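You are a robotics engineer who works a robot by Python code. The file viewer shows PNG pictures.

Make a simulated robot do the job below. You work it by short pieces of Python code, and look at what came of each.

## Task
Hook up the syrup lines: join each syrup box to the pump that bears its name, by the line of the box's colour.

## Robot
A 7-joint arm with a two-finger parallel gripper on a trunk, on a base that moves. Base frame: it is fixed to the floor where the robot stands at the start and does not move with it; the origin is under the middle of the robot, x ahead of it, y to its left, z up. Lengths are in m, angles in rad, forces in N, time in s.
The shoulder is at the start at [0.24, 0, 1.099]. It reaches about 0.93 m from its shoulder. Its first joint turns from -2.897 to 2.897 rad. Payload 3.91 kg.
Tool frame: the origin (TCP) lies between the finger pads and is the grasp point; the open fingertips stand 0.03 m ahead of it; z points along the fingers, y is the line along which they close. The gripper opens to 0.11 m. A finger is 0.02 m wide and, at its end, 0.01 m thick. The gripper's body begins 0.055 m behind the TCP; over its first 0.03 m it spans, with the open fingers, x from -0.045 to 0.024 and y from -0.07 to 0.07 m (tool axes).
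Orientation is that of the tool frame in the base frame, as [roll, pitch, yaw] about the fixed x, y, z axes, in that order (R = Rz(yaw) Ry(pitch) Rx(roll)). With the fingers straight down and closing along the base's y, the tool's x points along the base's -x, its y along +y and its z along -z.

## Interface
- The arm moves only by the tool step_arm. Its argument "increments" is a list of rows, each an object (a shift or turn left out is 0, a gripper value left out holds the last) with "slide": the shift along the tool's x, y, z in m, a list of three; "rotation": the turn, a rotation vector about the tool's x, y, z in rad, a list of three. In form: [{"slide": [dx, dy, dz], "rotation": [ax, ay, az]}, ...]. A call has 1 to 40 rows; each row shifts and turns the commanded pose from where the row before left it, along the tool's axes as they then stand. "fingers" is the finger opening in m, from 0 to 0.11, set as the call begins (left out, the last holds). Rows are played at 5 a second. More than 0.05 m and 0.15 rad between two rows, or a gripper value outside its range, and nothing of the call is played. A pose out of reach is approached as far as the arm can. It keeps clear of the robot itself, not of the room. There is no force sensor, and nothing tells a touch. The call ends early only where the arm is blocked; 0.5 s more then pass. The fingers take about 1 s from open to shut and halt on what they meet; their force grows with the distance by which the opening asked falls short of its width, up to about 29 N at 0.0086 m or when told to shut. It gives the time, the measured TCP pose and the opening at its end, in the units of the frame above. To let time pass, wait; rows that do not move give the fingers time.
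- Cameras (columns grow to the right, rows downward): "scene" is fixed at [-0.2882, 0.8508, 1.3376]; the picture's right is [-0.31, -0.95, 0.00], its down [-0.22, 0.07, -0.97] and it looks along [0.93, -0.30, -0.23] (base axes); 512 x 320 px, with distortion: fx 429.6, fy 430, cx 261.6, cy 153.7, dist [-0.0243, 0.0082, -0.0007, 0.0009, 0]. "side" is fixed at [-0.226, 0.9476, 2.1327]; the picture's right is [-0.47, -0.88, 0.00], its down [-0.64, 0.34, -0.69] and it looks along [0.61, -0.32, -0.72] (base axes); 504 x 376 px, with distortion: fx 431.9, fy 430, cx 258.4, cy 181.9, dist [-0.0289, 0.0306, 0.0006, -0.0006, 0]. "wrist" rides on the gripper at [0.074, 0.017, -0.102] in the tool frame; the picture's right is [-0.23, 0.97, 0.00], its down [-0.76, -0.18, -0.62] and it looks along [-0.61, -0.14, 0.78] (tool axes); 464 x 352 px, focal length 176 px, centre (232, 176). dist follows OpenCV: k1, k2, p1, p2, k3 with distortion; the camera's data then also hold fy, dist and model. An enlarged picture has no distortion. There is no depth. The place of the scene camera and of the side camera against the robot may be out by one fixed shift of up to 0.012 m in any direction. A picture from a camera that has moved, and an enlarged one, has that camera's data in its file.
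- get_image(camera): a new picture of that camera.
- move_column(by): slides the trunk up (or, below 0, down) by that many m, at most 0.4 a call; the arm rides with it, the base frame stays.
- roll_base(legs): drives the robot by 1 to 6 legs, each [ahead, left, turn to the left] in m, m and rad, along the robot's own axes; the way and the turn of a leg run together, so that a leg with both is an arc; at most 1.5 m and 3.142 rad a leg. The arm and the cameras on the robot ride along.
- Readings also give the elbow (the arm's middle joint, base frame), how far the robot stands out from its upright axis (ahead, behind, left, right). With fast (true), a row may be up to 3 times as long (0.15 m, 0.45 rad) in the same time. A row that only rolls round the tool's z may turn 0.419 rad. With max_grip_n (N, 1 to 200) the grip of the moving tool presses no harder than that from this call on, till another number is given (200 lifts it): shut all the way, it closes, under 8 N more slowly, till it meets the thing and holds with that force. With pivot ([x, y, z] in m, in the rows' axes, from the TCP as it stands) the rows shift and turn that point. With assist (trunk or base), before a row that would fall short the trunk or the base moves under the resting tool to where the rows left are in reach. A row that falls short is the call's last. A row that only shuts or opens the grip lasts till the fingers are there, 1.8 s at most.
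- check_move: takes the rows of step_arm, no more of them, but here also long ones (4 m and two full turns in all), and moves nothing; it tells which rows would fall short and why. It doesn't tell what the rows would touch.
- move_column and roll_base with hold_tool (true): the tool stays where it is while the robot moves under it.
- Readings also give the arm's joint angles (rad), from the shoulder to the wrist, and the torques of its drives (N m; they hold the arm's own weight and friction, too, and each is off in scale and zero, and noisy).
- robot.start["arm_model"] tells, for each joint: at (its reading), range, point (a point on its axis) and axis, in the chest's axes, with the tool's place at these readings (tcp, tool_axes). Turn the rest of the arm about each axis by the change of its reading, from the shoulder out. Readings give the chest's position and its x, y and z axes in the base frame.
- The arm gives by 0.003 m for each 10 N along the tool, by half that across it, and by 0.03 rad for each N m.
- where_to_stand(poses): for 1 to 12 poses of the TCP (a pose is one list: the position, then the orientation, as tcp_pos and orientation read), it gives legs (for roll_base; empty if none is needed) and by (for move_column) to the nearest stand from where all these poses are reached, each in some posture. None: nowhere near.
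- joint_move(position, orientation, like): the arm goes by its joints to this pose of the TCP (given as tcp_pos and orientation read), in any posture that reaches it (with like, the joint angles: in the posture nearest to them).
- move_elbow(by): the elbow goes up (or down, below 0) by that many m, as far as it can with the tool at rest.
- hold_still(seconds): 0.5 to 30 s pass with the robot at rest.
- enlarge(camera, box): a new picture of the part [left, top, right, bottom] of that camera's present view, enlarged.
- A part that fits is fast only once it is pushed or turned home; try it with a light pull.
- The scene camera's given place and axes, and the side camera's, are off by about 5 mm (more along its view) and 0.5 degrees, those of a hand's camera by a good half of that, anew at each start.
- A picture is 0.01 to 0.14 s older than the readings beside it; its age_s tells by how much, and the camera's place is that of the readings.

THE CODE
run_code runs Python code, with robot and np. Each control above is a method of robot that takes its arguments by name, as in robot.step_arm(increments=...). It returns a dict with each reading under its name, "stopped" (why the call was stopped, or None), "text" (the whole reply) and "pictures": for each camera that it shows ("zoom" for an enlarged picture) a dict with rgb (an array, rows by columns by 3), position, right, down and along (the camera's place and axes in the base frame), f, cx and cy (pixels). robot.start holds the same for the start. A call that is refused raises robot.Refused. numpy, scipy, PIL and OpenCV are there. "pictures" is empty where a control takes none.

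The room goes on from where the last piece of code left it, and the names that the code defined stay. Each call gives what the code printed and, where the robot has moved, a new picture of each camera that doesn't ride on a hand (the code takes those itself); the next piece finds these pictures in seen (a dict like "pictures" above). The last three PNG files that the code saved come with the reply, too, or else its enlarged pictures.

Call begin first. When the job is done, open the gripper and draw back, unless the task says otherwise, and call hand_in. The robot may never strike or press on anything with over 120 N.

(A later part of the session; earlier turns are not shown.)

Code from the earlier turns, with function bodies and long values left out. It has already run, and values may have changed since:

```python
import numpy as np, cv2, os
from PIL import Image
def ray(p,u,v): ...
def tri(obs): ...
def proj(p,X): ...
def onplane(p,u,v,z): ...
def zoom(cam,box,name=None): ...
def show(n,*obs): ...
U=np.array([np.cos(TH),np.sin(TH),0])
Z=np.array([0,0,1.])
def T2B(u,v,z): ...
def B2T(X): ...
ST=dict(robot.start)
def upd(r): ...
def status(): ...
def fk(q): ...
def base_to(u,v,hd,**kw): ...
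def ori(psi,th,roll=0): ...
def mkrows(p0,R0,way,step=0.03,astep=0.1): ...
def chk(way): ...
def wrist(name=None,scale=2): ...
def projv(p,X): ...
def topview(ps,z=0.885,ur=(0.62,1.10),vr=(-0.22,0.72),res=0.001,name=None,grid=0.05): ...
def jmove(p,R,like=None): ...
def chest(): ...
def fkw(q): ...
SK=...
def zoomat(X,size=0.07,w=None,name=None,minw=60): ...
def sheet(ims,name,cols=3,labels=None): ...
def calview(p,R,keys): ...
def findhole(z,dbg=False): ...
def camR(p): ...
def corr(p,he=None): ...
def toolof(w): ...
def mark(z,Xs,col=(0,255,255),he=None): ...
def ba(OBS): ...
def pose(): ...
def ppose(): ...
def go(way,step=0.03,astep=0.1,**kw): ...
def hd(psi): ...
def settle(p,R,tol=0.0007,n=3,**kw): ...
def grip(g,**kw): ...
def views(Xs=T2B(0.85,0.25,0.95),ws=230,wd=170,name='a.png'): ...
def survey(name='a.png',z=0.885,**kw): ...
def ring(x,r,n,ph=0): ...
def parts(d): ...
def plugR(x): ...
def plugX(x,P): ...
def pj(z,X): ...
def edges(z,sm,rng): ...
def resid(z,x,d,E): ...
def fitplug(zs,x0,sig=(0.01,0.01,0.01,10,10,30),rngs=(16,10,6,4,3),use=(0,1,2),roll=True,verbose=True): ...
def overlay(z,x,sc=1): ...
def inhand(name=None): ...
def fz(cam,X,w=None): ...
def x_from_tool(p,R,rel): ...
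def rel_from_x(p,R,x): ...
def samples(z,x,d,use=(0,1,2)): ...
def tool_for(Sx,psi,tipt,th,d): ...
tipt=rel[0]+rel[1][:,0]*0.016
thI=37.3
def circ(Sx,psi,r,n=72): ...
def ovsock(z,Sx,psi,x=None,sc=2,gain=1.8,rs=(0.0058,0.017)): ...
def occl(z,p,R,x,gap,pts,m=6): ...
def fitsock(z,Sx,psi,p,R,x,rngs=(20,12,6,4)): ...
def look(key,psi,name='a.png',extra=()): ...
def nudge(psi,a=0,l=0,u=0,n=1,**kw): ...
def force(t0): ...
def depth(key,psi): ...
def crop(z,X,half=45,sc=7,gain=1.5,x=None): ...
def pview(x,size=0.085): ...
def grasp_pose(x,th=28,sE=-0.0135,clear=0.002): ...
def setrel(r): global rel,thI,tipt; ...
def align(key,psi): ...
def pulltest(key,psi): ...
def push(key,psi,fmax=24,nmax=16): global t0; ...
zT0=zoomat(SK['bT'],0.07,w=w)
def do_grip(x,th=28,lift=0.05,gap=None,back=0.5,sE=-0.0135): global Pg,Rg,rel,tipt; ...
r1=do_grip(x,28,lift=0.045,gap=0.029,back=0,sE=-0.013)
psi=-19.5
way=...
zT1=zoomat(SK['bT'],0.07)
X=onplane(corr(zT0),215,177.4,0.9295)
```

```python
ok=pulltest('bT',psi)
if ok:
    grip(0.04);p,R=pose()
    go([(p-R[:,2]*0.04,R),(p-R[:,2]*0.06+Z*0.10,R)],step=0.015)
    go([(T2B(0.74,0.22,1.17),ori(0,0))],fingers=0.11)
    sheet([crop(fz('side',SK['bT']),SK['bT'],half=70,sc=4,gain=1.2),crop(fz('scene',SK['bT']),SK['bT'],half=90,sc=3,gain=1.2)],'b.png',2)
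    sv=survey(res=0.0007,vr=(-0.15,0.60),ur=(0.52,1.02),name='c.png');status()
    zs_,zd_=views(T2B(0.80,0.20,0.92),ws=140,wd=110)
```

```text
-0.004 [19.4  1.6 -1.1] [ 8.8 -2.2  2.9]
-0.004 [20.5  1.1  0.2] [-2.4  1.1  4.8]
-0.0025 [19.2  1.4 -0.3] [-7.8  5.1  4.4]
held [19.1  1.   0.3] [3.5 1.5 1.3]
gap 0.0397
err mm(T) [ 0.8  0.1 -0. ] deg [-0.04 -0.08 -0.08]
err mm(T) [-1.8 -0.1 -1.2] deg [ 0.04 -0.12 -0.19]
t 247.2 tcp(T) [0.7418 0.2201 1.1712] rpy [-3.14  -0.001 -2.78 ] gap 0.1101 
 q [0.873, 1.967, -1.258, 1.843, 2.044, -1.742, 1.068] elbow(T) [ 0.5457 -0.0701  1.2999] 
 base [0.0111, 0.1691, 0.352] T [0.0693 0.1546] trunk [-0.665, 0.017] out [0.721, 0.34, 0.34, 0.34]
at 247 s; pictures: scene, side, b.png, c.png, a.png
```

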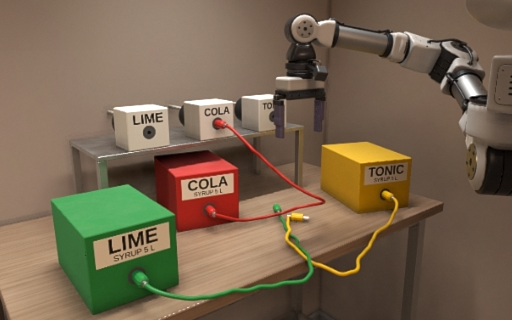

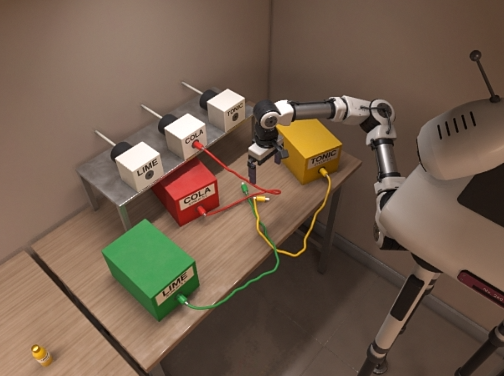

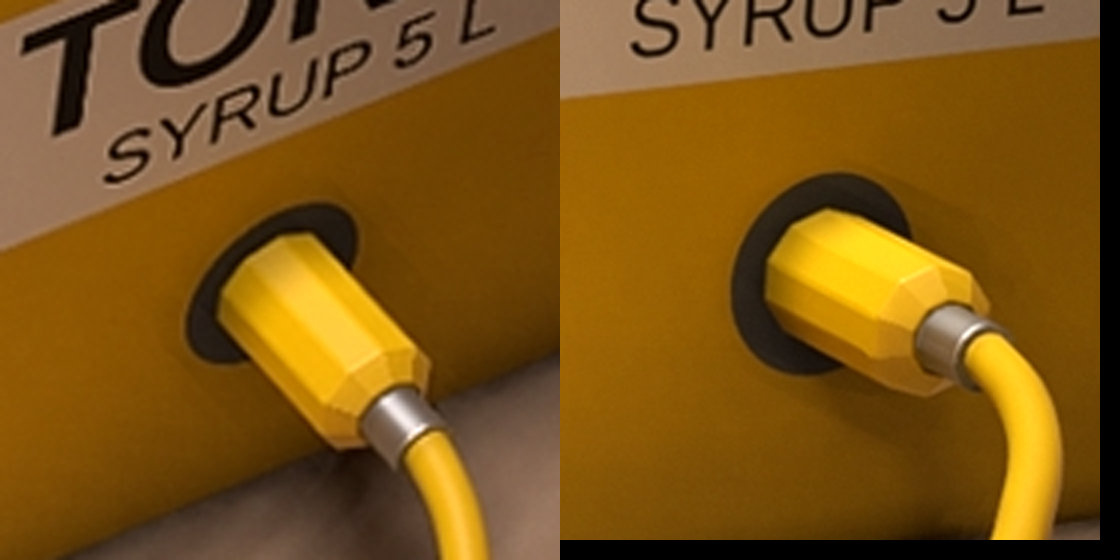

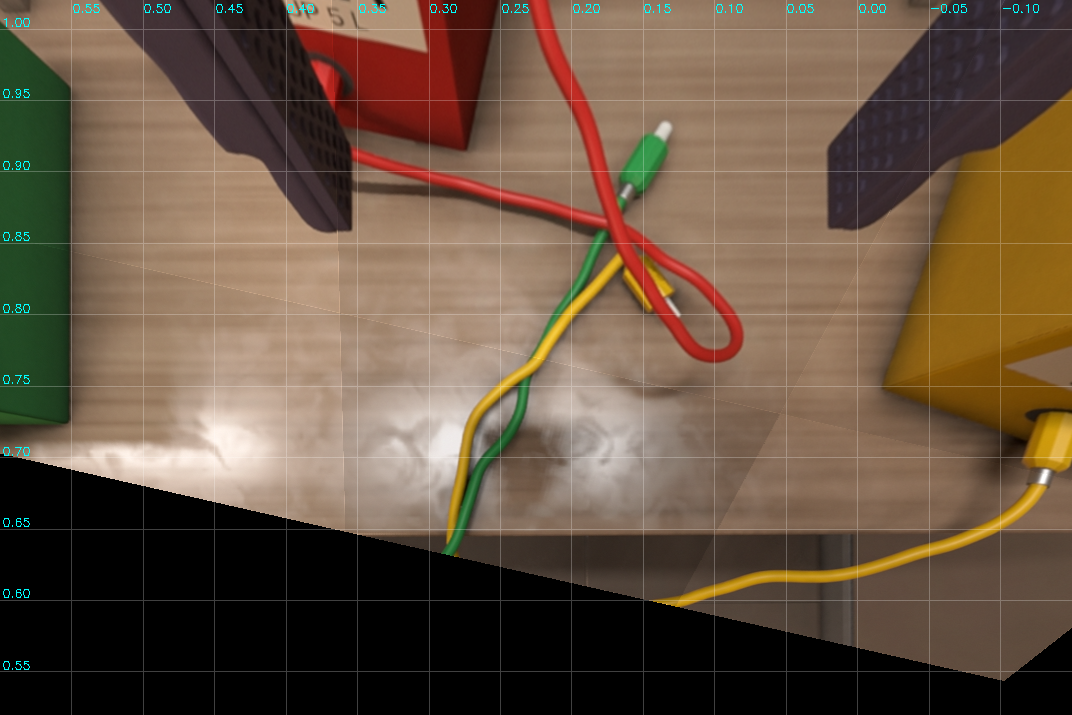

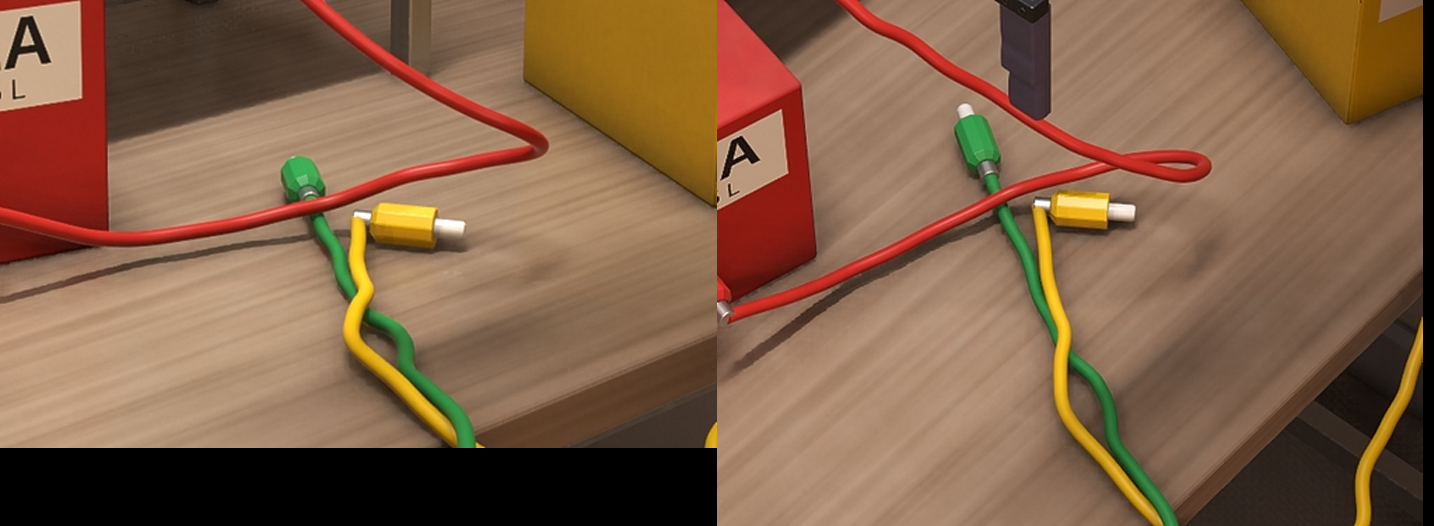

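```python
go((T2B(0.72,0.27,1.04),ori(-25,0)),fingers=0.06)
zz=[corr(zoomat(T2B(0.74,0.25,0.885),0.2)),corr(zoomat(T2B(0.73,0.26,0.885),0.1))]
topview(zz,z=0.8835,ur=(0.63,0.87),vr=(0.12,0.36),res=0.0003,grid=0.02,name='a.png');status()
```

```text
err mm(T) [2.8 1.2 2.1] deg [ 0.34  0.14 -0.12]
t 248.7 tcp(T) [0.7172 0.2688 1.0379] rpy [-3.137  0.005  3.064] gap 0.0602 
 q [0.785, 1.852, -1.489, 2.053, 1.854, -1.518, 1.703] elbow(T) [ 0.5778 -0.0659  1.2515] 
 base [0.0111, 0.1691, 0.352] T [0.0693 0.1546] trunk [-0.665, 0.017] out [0.695, 0.34, 0.34, 0.34]
at 249 s; pictures: scene, side, a.png
```

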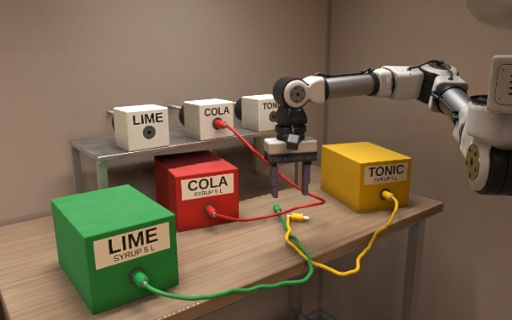

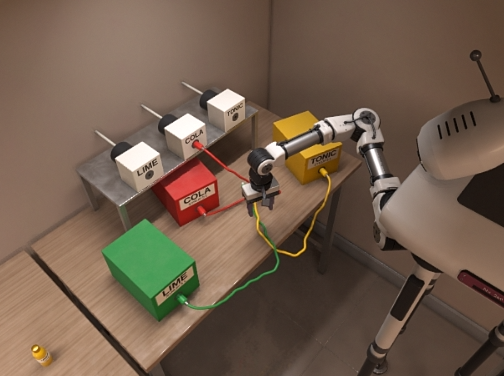

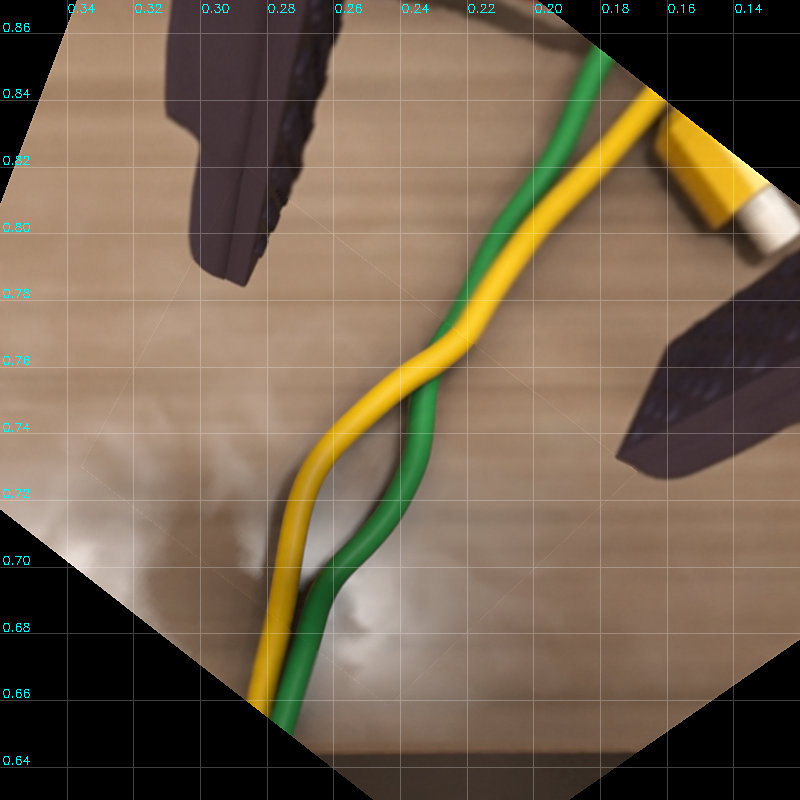

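```python
def tip_pose(E,psi,th):
    R=ori(psi,th);return E-0.03*R[:,2],R
E=T2B(0.731,0.2655,0.8812)
go(tip_pose(E+Z*0.03,-28,0),fingers=0.016,step=0.02);go(tip_pose(E+Z*0.012,-28,0),step=0.008)
za=corr(zoomat(E+Z*0.005,0.06))
go(tip_pose(E,-28,0),step=0.005);zb=corr(zoomat(E+Z*0.005,0.06))
grip(0.0,max_grip_n=18)
go([tip_pose(T2B(0.72,0.272,0.895),-28,0),tip_pose(T2B(0.675,0.30,0.905),-28,10)],step=0.008,astep=0.05);print(ST['finger_gap'])
sheet([za,zb],'b.png',2);views(T2B(0.78,0.22,0.92),ws=170,wd=130);
```

```text
err mm(T) [0.6 0.3 0.2] deg [-0.04 -0.11  0.09]
err mm(T) [-1.4 -1.6  0.4] deg [-0.08 -0.1   0.18]
err mm(T) [-1.7 -1.2  1.8] deg [-0.05 -0.03  0.06]
gap 0.0068
err mm(T) [ 2.4 -1.6  0.1] deg [ 0.06 -0.08  0.04]
0.0068
at 257 s; pictures: scene, side, b.png, a.png
```

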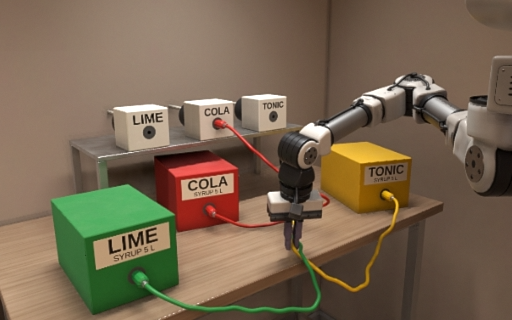

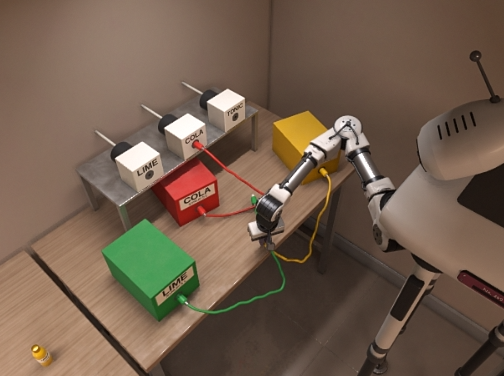

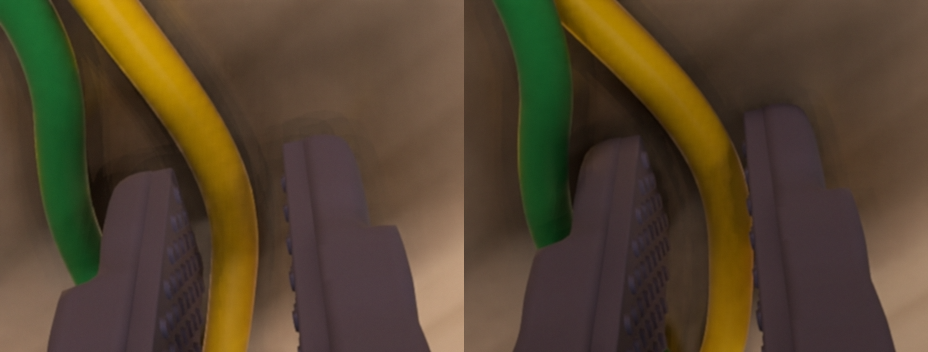

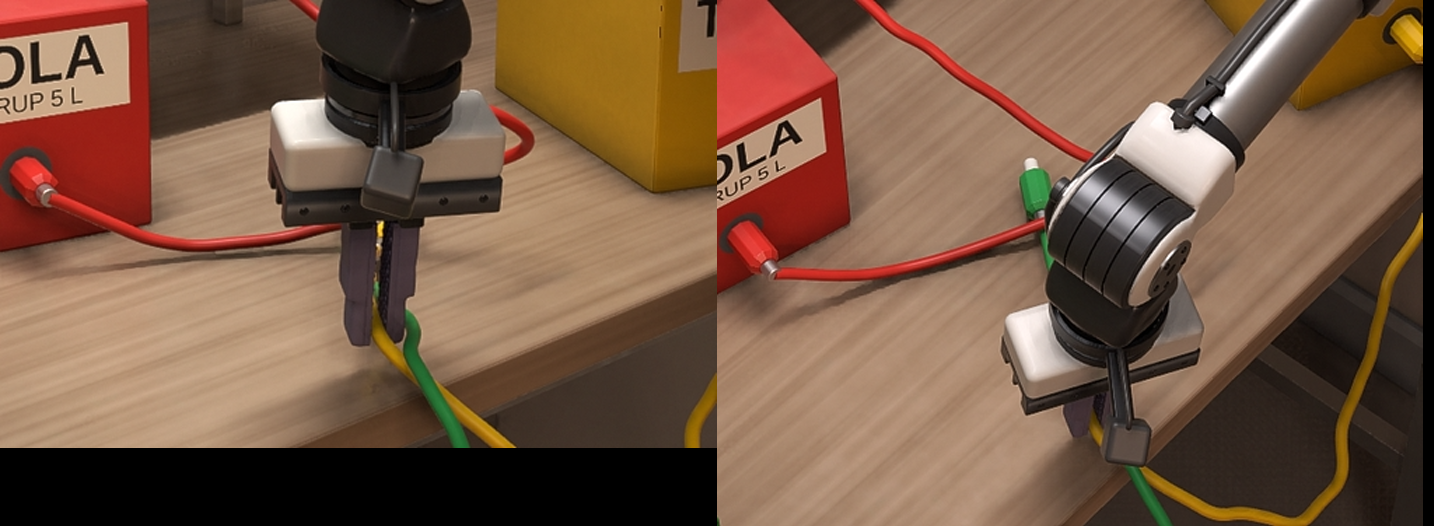

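```python
w=wrist('a.png');z=zoom('wrist',[130,80,330,232]);Image.fromarray(z['rgb']).resize((928,704),Image.BICUBIC).save('b.png')
```

```text
at 257 s; pictures: a.png, b.png
```

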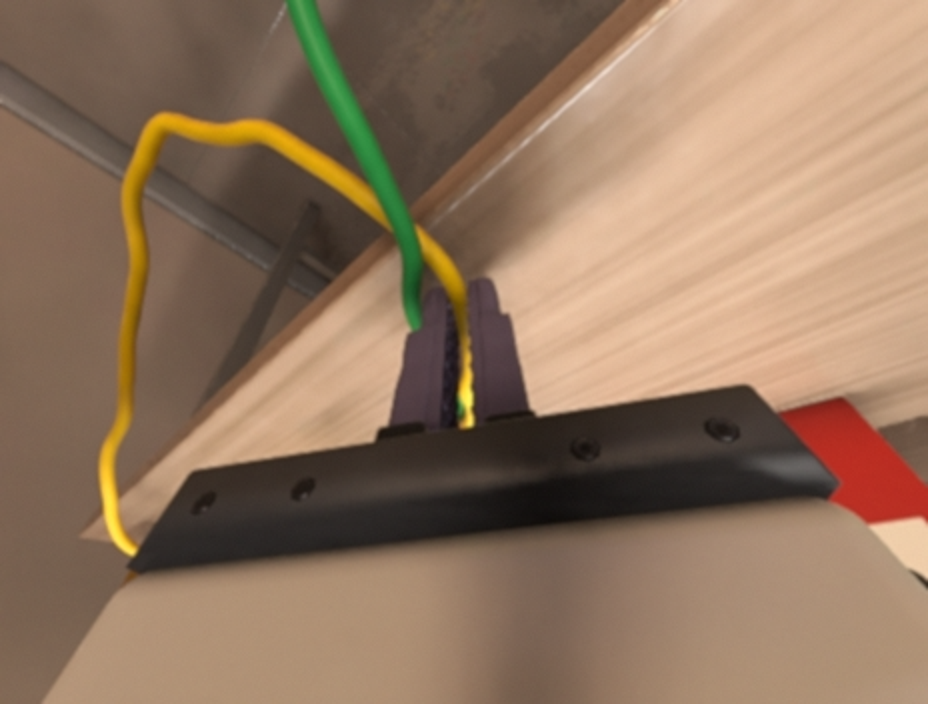

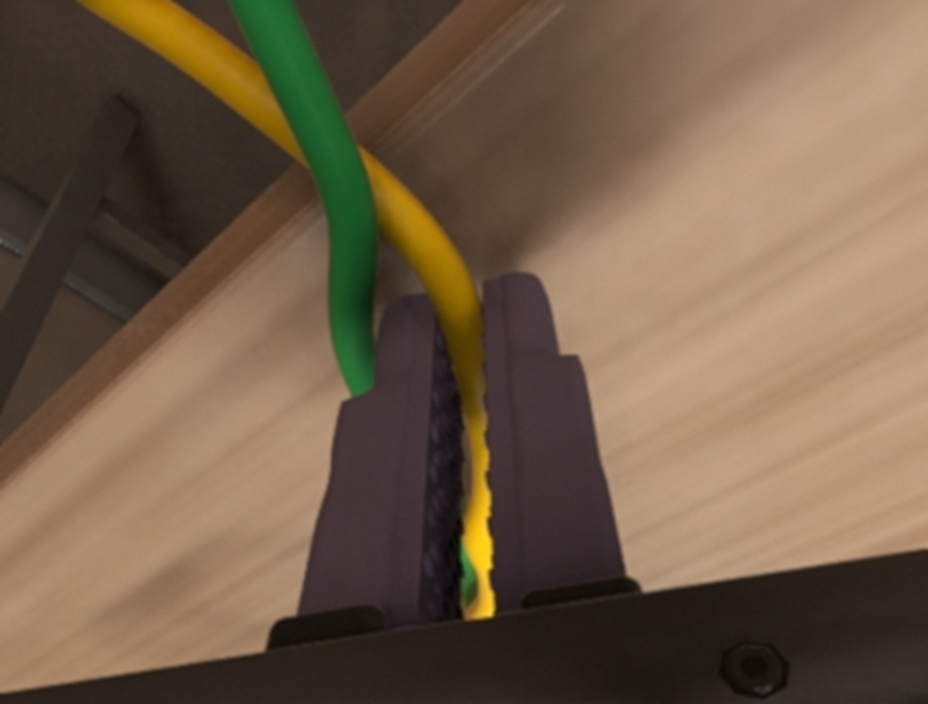

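```python
go([tip_pose(T2B(0.675,0.302,0.91),-25,24),tip_pose(T2B(0.69,0.32,0.912),22,24)],step=0.008,astep=0.05);print(ST['finger_gap'])
views(T2B(0.76,0.28,0.93),ws=200,wd=150);w=wrist('b.png')
```

```text
err mm(T) [-1.   0.4 -0.9] deg [ 0.54  0.11 -0.01]
0.0067
at 262 s; pictures: scene, side, a.png, b.png
```

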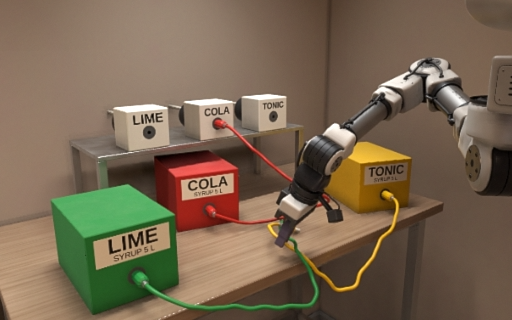

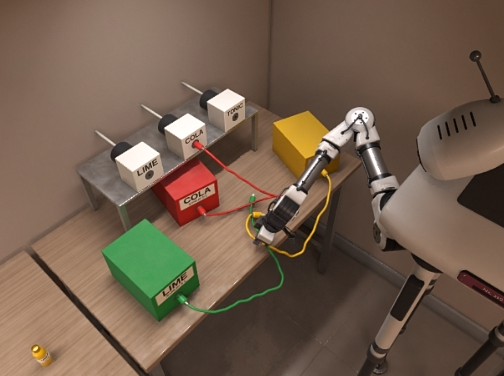

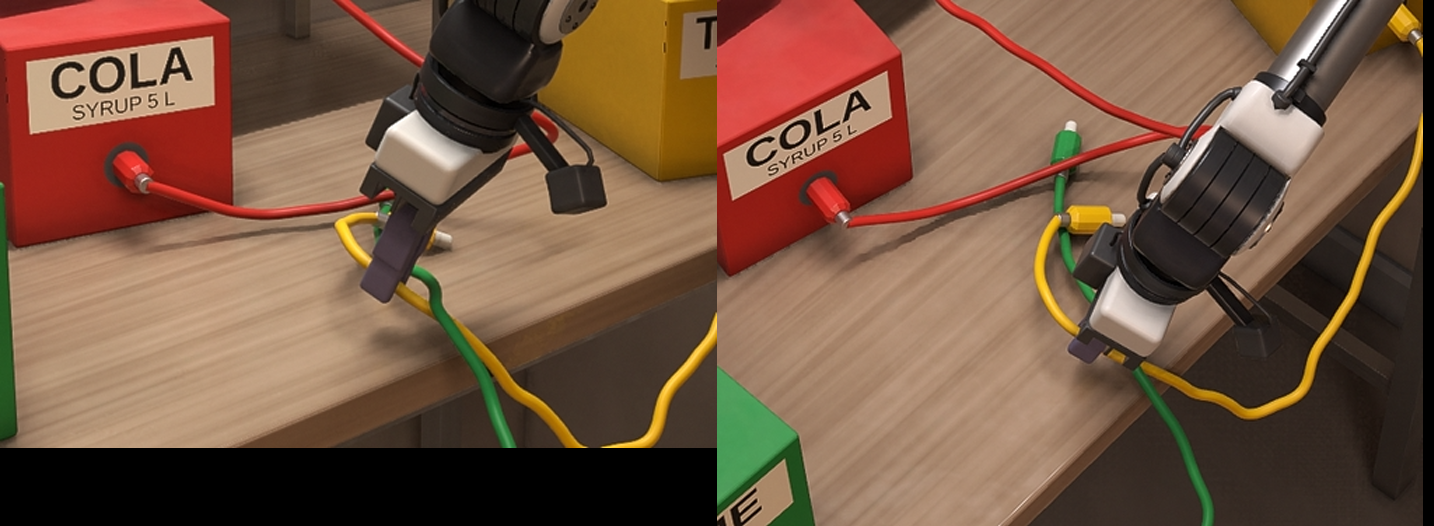

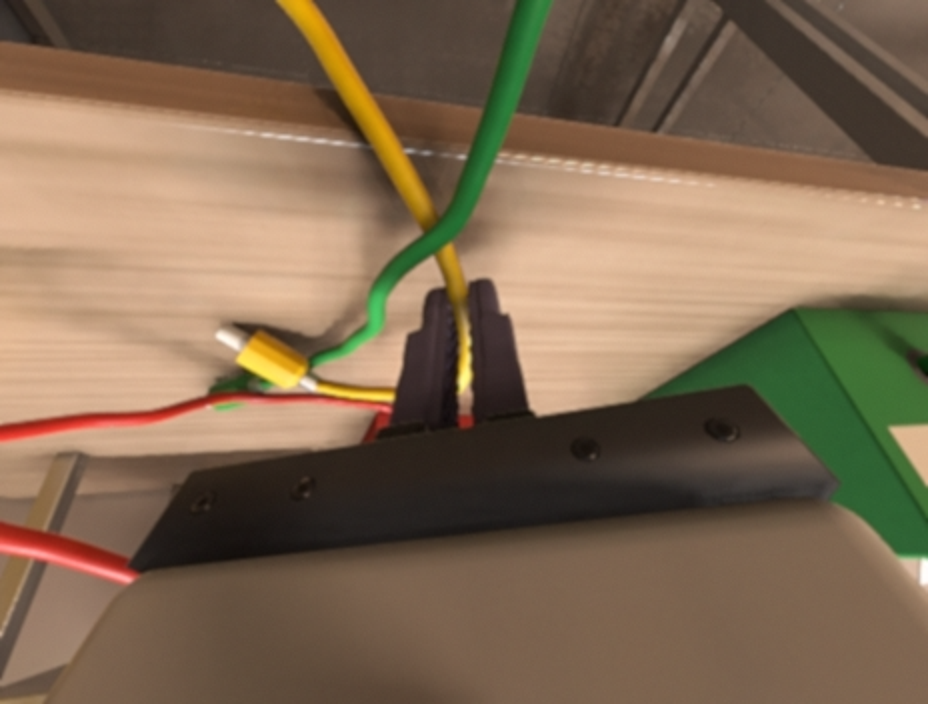

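```python
go([tip_pose(T2B(0.715,0.345,0.94),10,24),tip_pose(T2B(0.75,0.39,0.955),0,24)],step=0.008,astep=0.05);print(ST['finger_gap'])
views(T2B(0.76,0.30,0.93),ws=220,wd=160);w=wrist('b.png')
```

```text
err mm(T) [ 0.4  1.6 -2.2] deg [-0.32 -0.26 -0.09]
0.0068
at 265 s; pictures: scene, side, a.png, b.png
```

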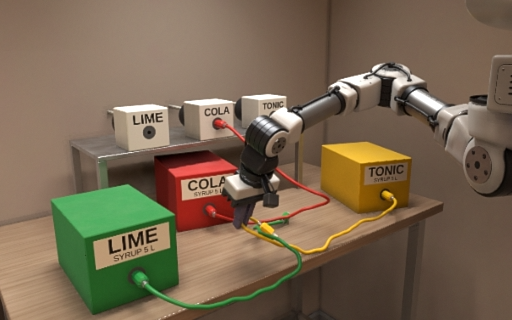

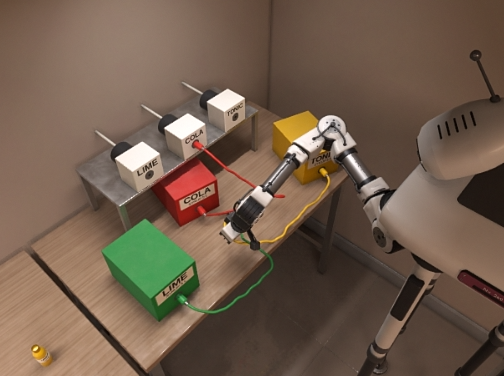

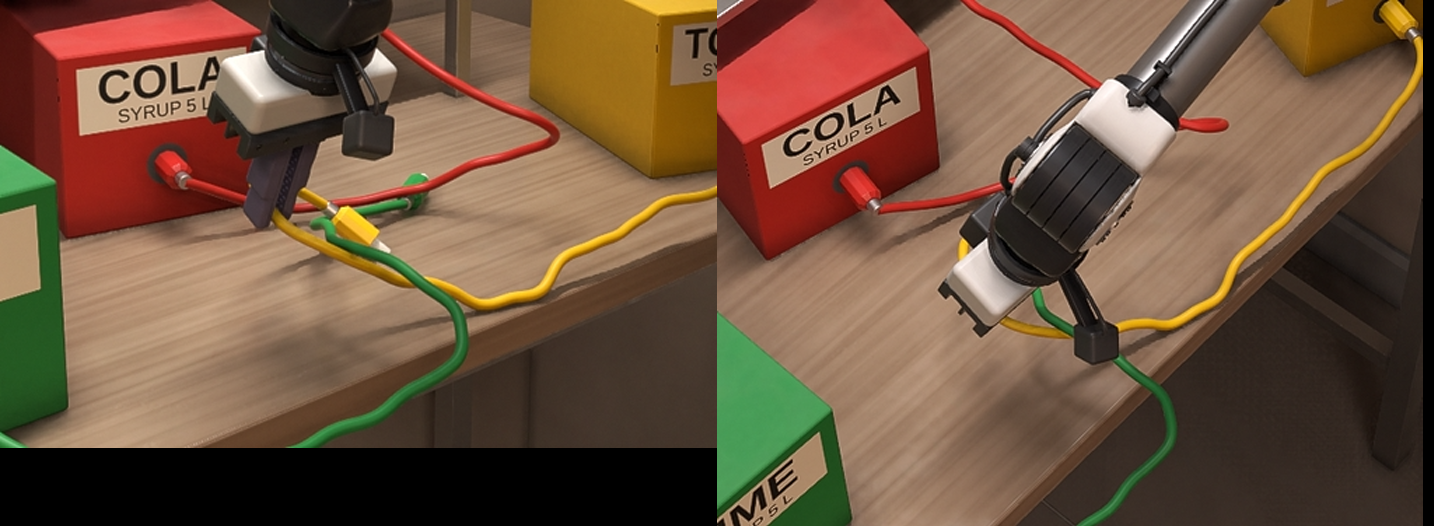

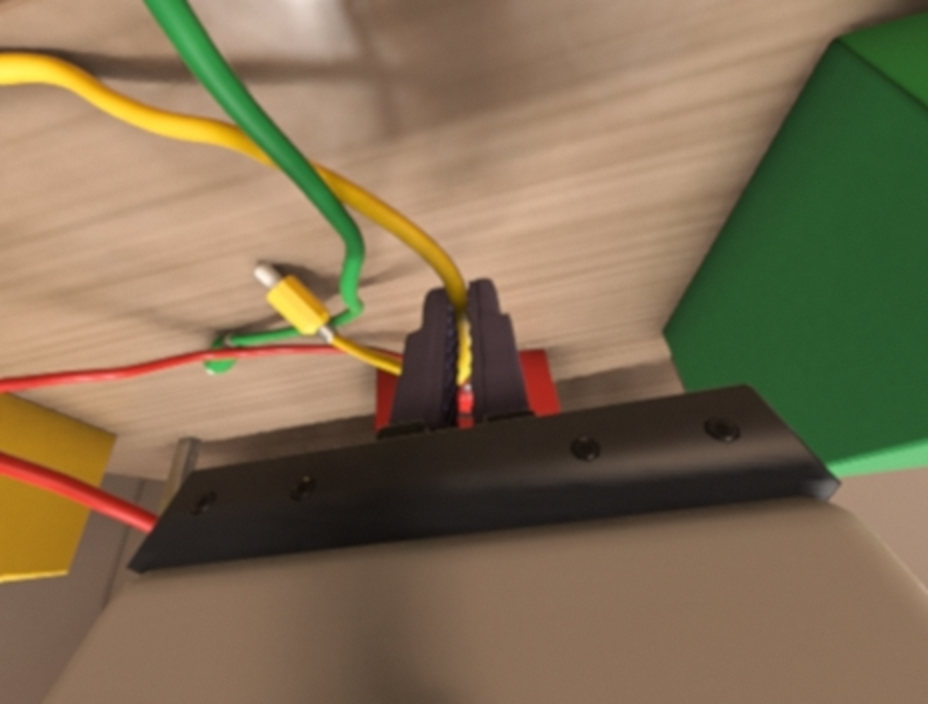

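```python
go([tip_pose(T2B(0.745,0.375,1.01),5,38),tip_pose(T2B(0.745,0.38,1.02),45,38)],step=0.01,astep=0.06);print(ST['finger_gap'])
views(T2B(0.76,0.32,0.95),ws=220,wd=160);w=wrist('b.png');status()
```

```text
err mm(T) [-0.1  0.1  0.4] deg [0.02 0.23 0.12]
0.0067
t 269.0 tcp(T) [0.732  0.3668 1.0433] rpy [-3.138  0.665 -1.996] gap 0.0067 
 q [0.813, 1.768, -1.501, 2.302, 1.274, -1.009, 0.86] elbow(T) [ 0.5756 -0.0743  1.2252] 
 base [0.0111, 0.1691, 0.352] T [0.0693 0.1546] trunk [-0.665, 0.017] out [0.691, 0.34, 0.34, 0.34]
at 270 s; pictures: scene, side, a.png, b.png
```

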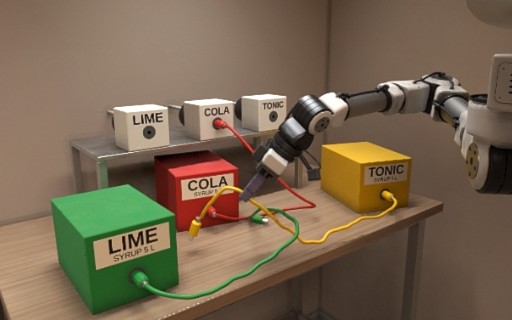

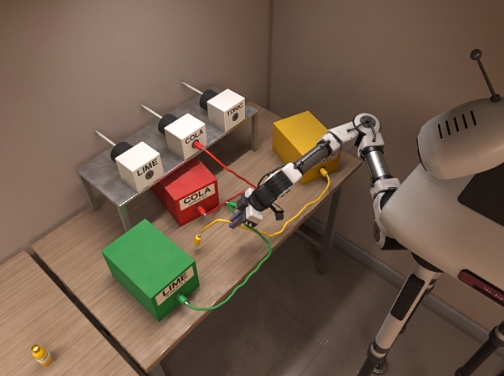

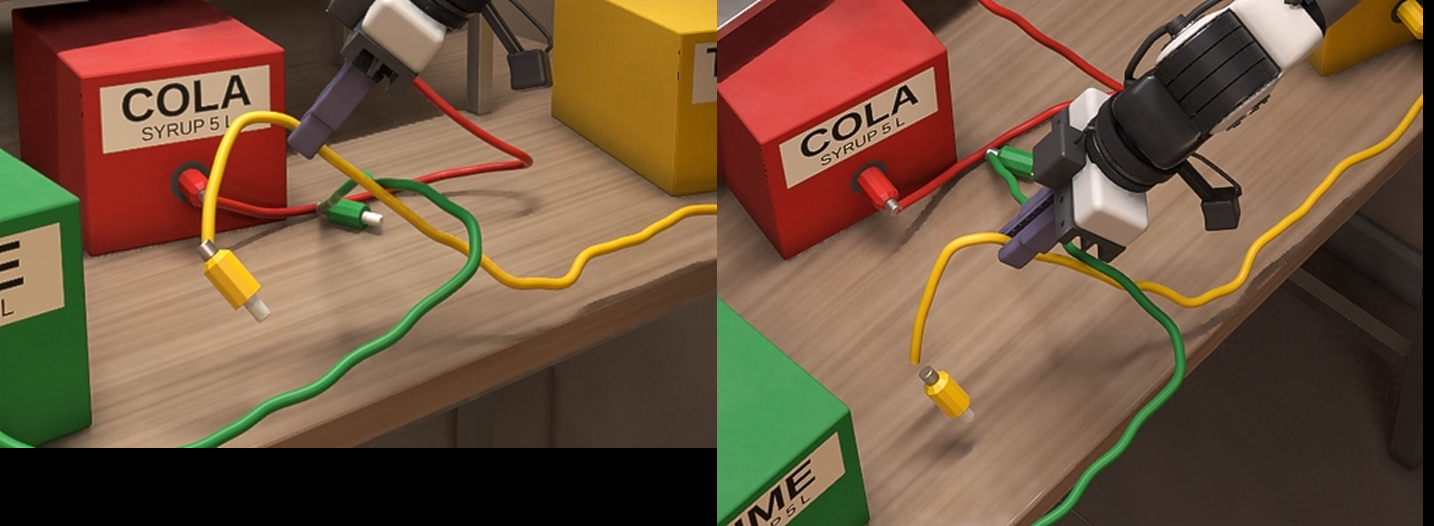

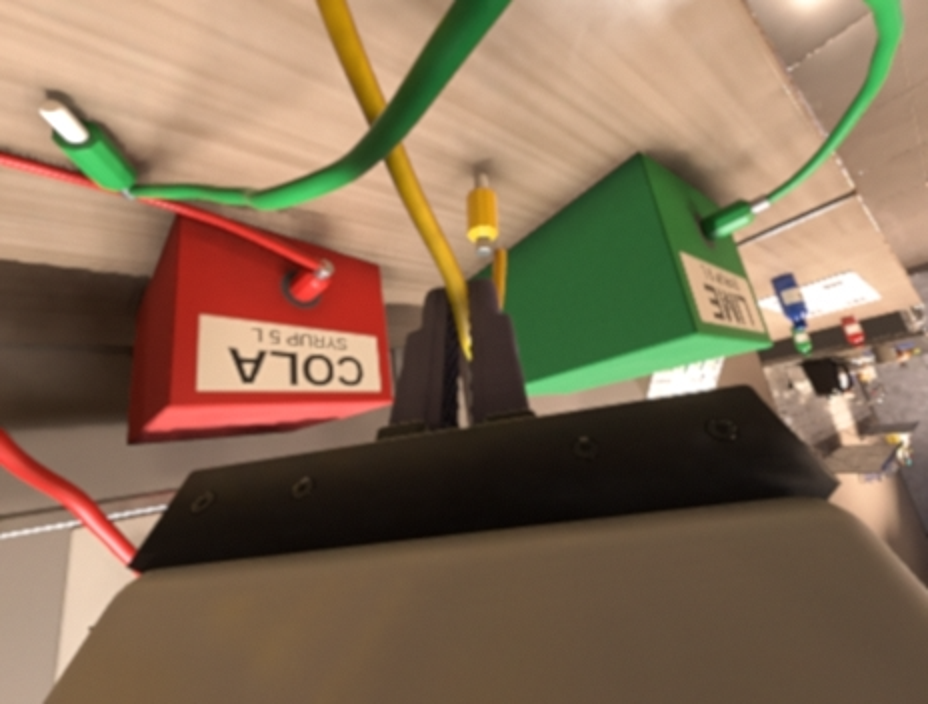

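```python
upd(robot.hold_still(seconds=2))
X=T2B(0.77,0.46,0.93)
sheet([fz('side',X),fz('scene',X),zoomat(X,0.15)],'a.png',3)
```

```text
at 275 s; pictures: scene, side, a.png
```

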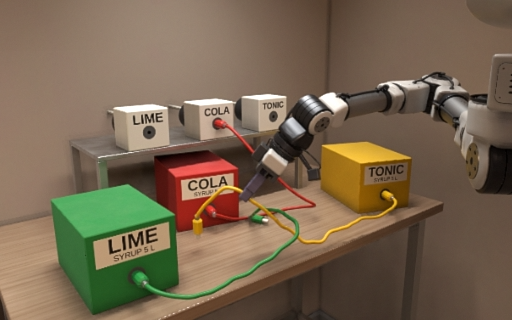

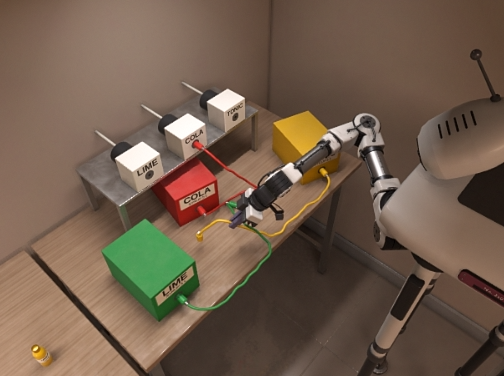

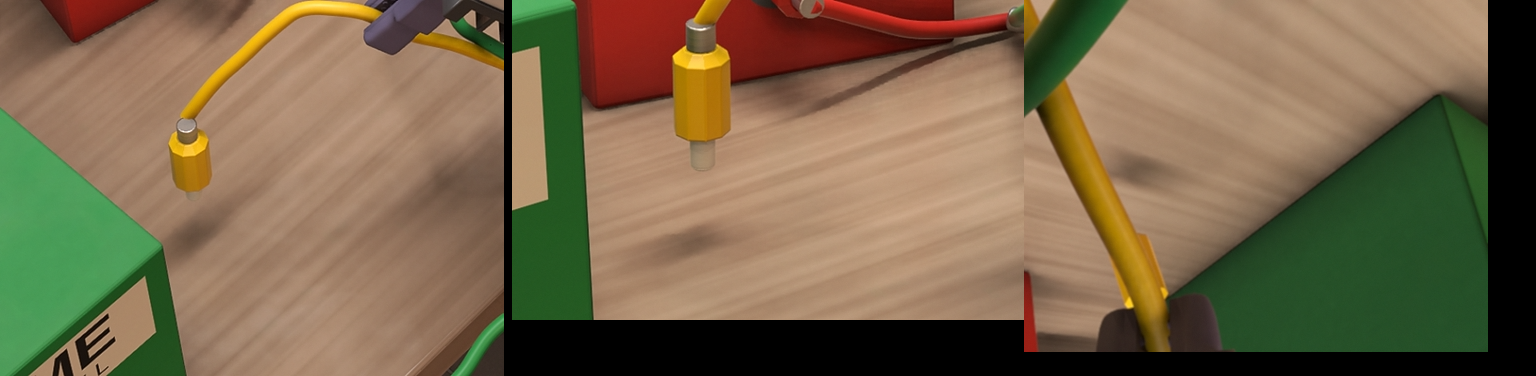

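```python
go([tip_pose(T2B(0.74,0.37,1.01),20,33),tip_pose(T2B(0.725,0.35,0.965),20,24)],step=0.008,astep=0.05)
views(T2B(0.78,0.33,0.93),ws=200,wd=150,name='b.png')
go([tip_pose(T2B(0.695,0.315,0.915),22,10)],step=0.008,astep=0.05)
views(T2B(0.78,0.33,0.93),ws=200,wd=150);w=wrist('c.png')
```

```text
err mm(T) [-0.6 -2.2  0.5] deg [-0.01  0.06 -0.27]
err mm(T) [-0.3  1.4  1. ] deg [ 0.16  0.02 -0.28]
at 283 s; pictures: scene, side, b.png, a.png, c.png
```

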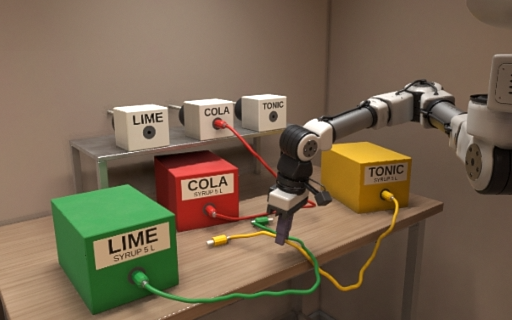

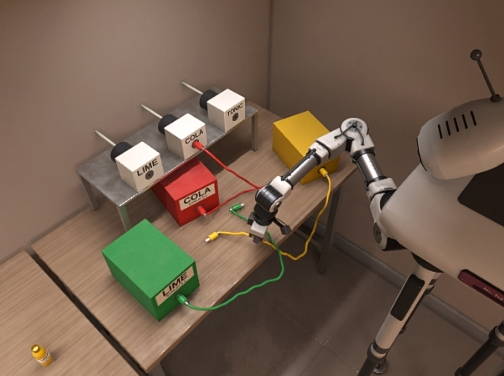

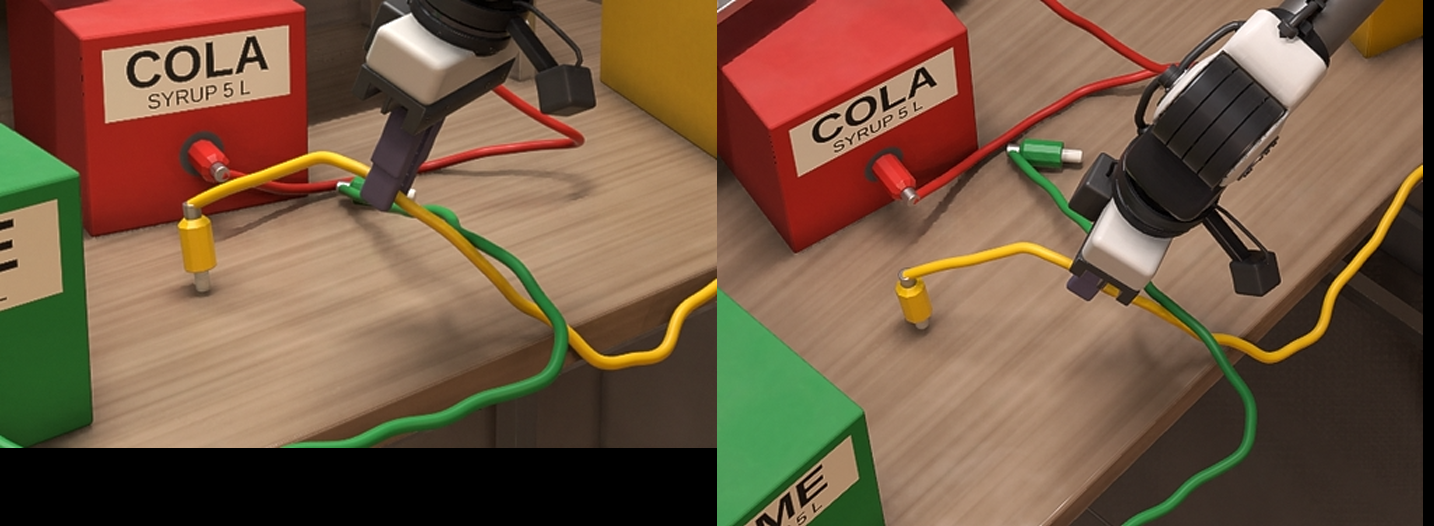

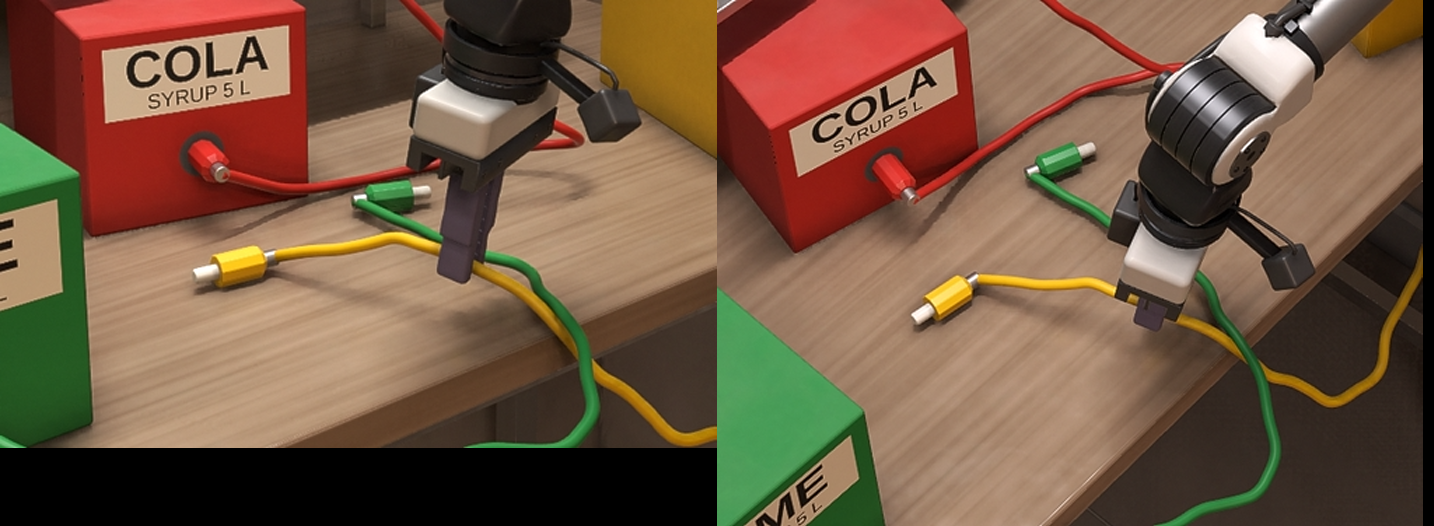

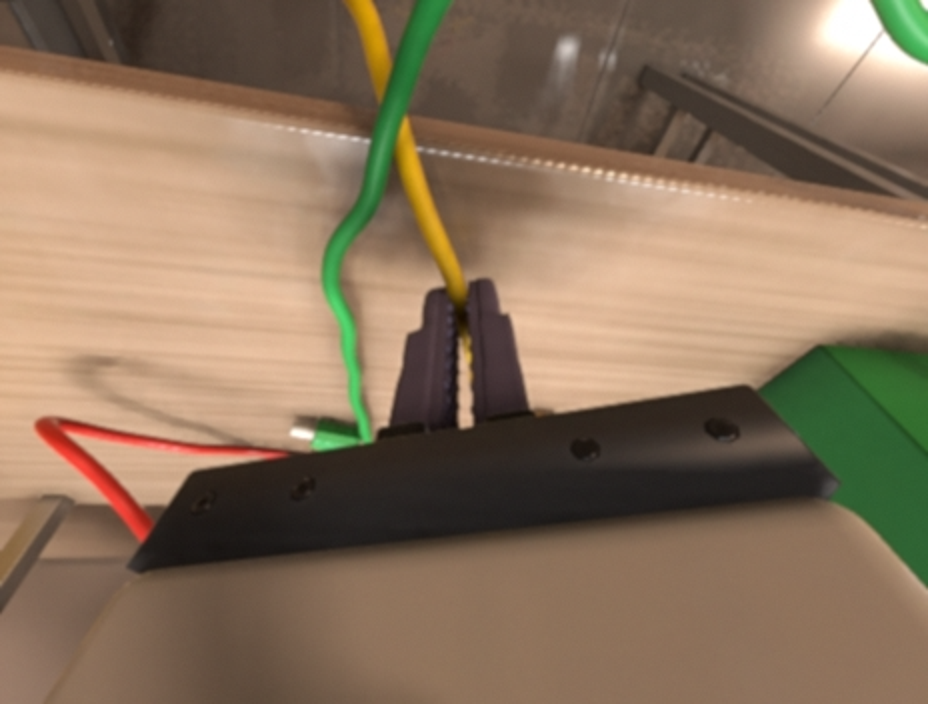

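```python
go([tip_pose(T2B(0.725,0.315,0.90),12,5),tip_pose(T2B(0.73,0.315,0.886),12,0)],step=0.008,astep=0.05)
grip(0.02,max_grip_n=200)
go(tip_pose(T2B(0.73,0.315,0.96),12,0),step=0.015)
go([(T2B(0.76,0.32,1.13),ori(0,0))],fingers=0.11)
sv=survey(res=0.0007,vr=(0.0,0.62),ur=(0.60,1.02),name='c.png');status()
zs_,zd_=views(T2B(0.78,0.30,0.92),ws=220,wd=160)
```

```text
err mm(T) [ 1.7 -2.6  1.6] deg [ 0.07 -0.07  0.18]
gap 0.0197
err mm(T) [-1.6  1.9 -2.5] deg [ 0.02 -0.01  0.07]
err mm(T) [ 2.3 -1.1  1.6] deg [-0.16 -0.1  -0.01]
t 288.7 tcp(T) [0.7577 0.3211 1.1284] rpy [ 3.14  -0.002 -2.783] gap 0.1096 
 q [0.6, 1.957, -1.403, 1.761, 1.984, -1.649, 1.206] elbow(T) [ 0.6017 -0.0006  1.2903] 
 base [0.011, 0.1691, 0.352] T [0.0693 0.1547] trunk [-0.665, 0.017] out [0.736, 0.34, 0.34, 0.34]
at 289 s; pictures: scene, side, c.png, a.png
```

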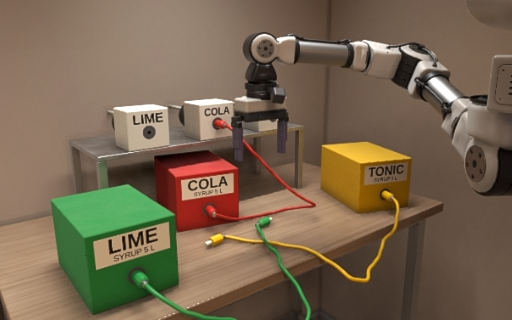

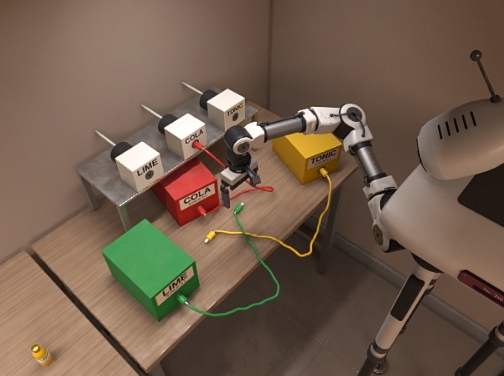

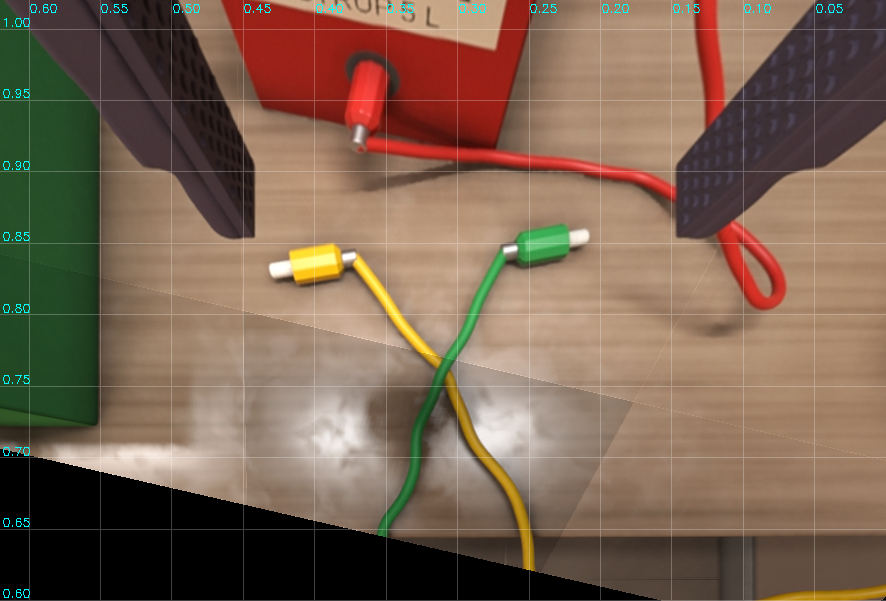

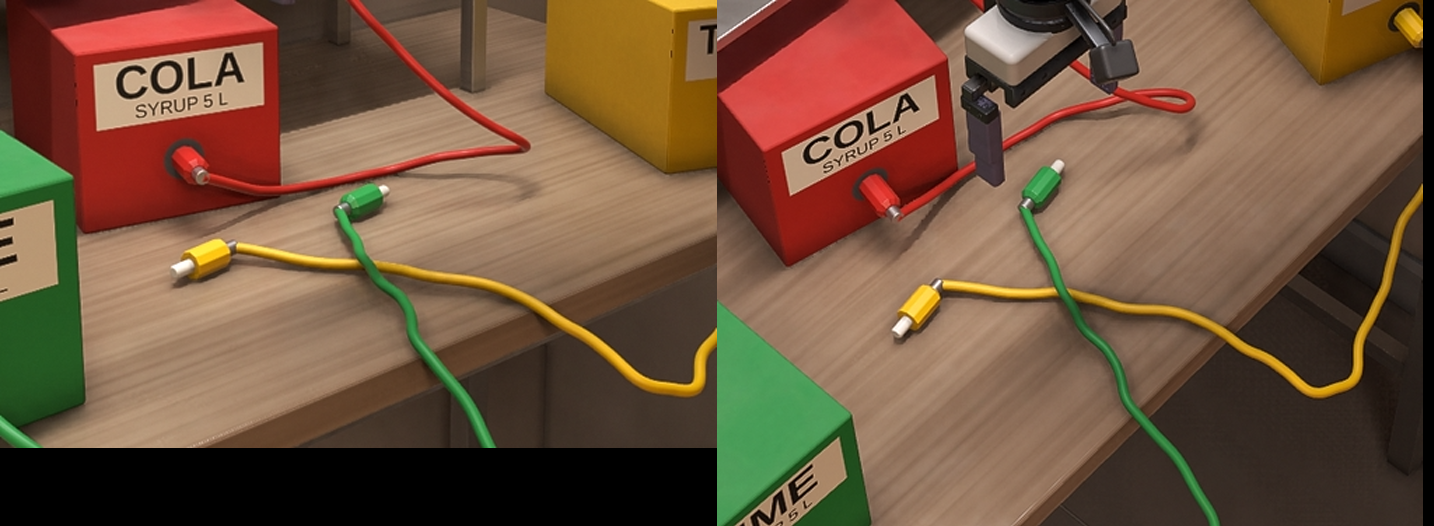

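```python
x0=np.array([0.8525,0.223,0.8895,-79,0,0])
v1=pview(x0);x=fitplug([v1],x0,sig=(.005,.005,.0001,10,.5,30))
def off_grasp(x,psi,th):
    C=T2B(*x[:3])-hd(x[3])*0.015;xx=np.r_[B2T(C+hd(psi)*0.015),psi,0,x[5]];return xx,grasp_pose(xx,th)
xx,(Pg,Rg)=off_grasp(x,-60,25)
way=[(T2B(0.78,0.30,1.06),ori(-50,20)),(Pg-Rg[:,2]*0.06-U*0.02,Rg),(Pg-Rg[:,2]*0.035,Rg)]
chk(way);go(way,fingers=0.05,step=0.02)
v2=pview(x);x=fitplug([v2],x,sig=(.005,.005,.0001,10,.5,30))
sheet([overlay(v1,x),overlay(v2,x),fz('side',Pg+Z*0.06,110),fz('scene',Pg+Z*0.06,150)],'a.png',2);status()
```

```text
fit [0.8499 0.2268 0.8895] [-78.9  -0.1 -14.6] inl 0.83
every row is in reach
err mm(T) [-1.6  2.4 -0.7] deg [0.07 0.05 0.04]
fit [0.8521 0.225  0.8894] [-79.    0.4 -12. ] inl 0.82
t 292.8 tcp(T) [0.8356 0.2616 0.9446] rpy [-3.14   0.439  2.451] gap 0.0505 
 q [0.475, 1.808, -1.834, 1.747, 1.433, -1.564, 2.307] elbow(T) [0.6384 0.0285 1.2279] 
 base [0.0111, 0.1691, 0.352] T [0.0693 0.1546] trunk [-0.665, 0.017] out [0.814, 0.34, 0.34, 0.34]
at 293 s; pictures: scene, side, a.png
```

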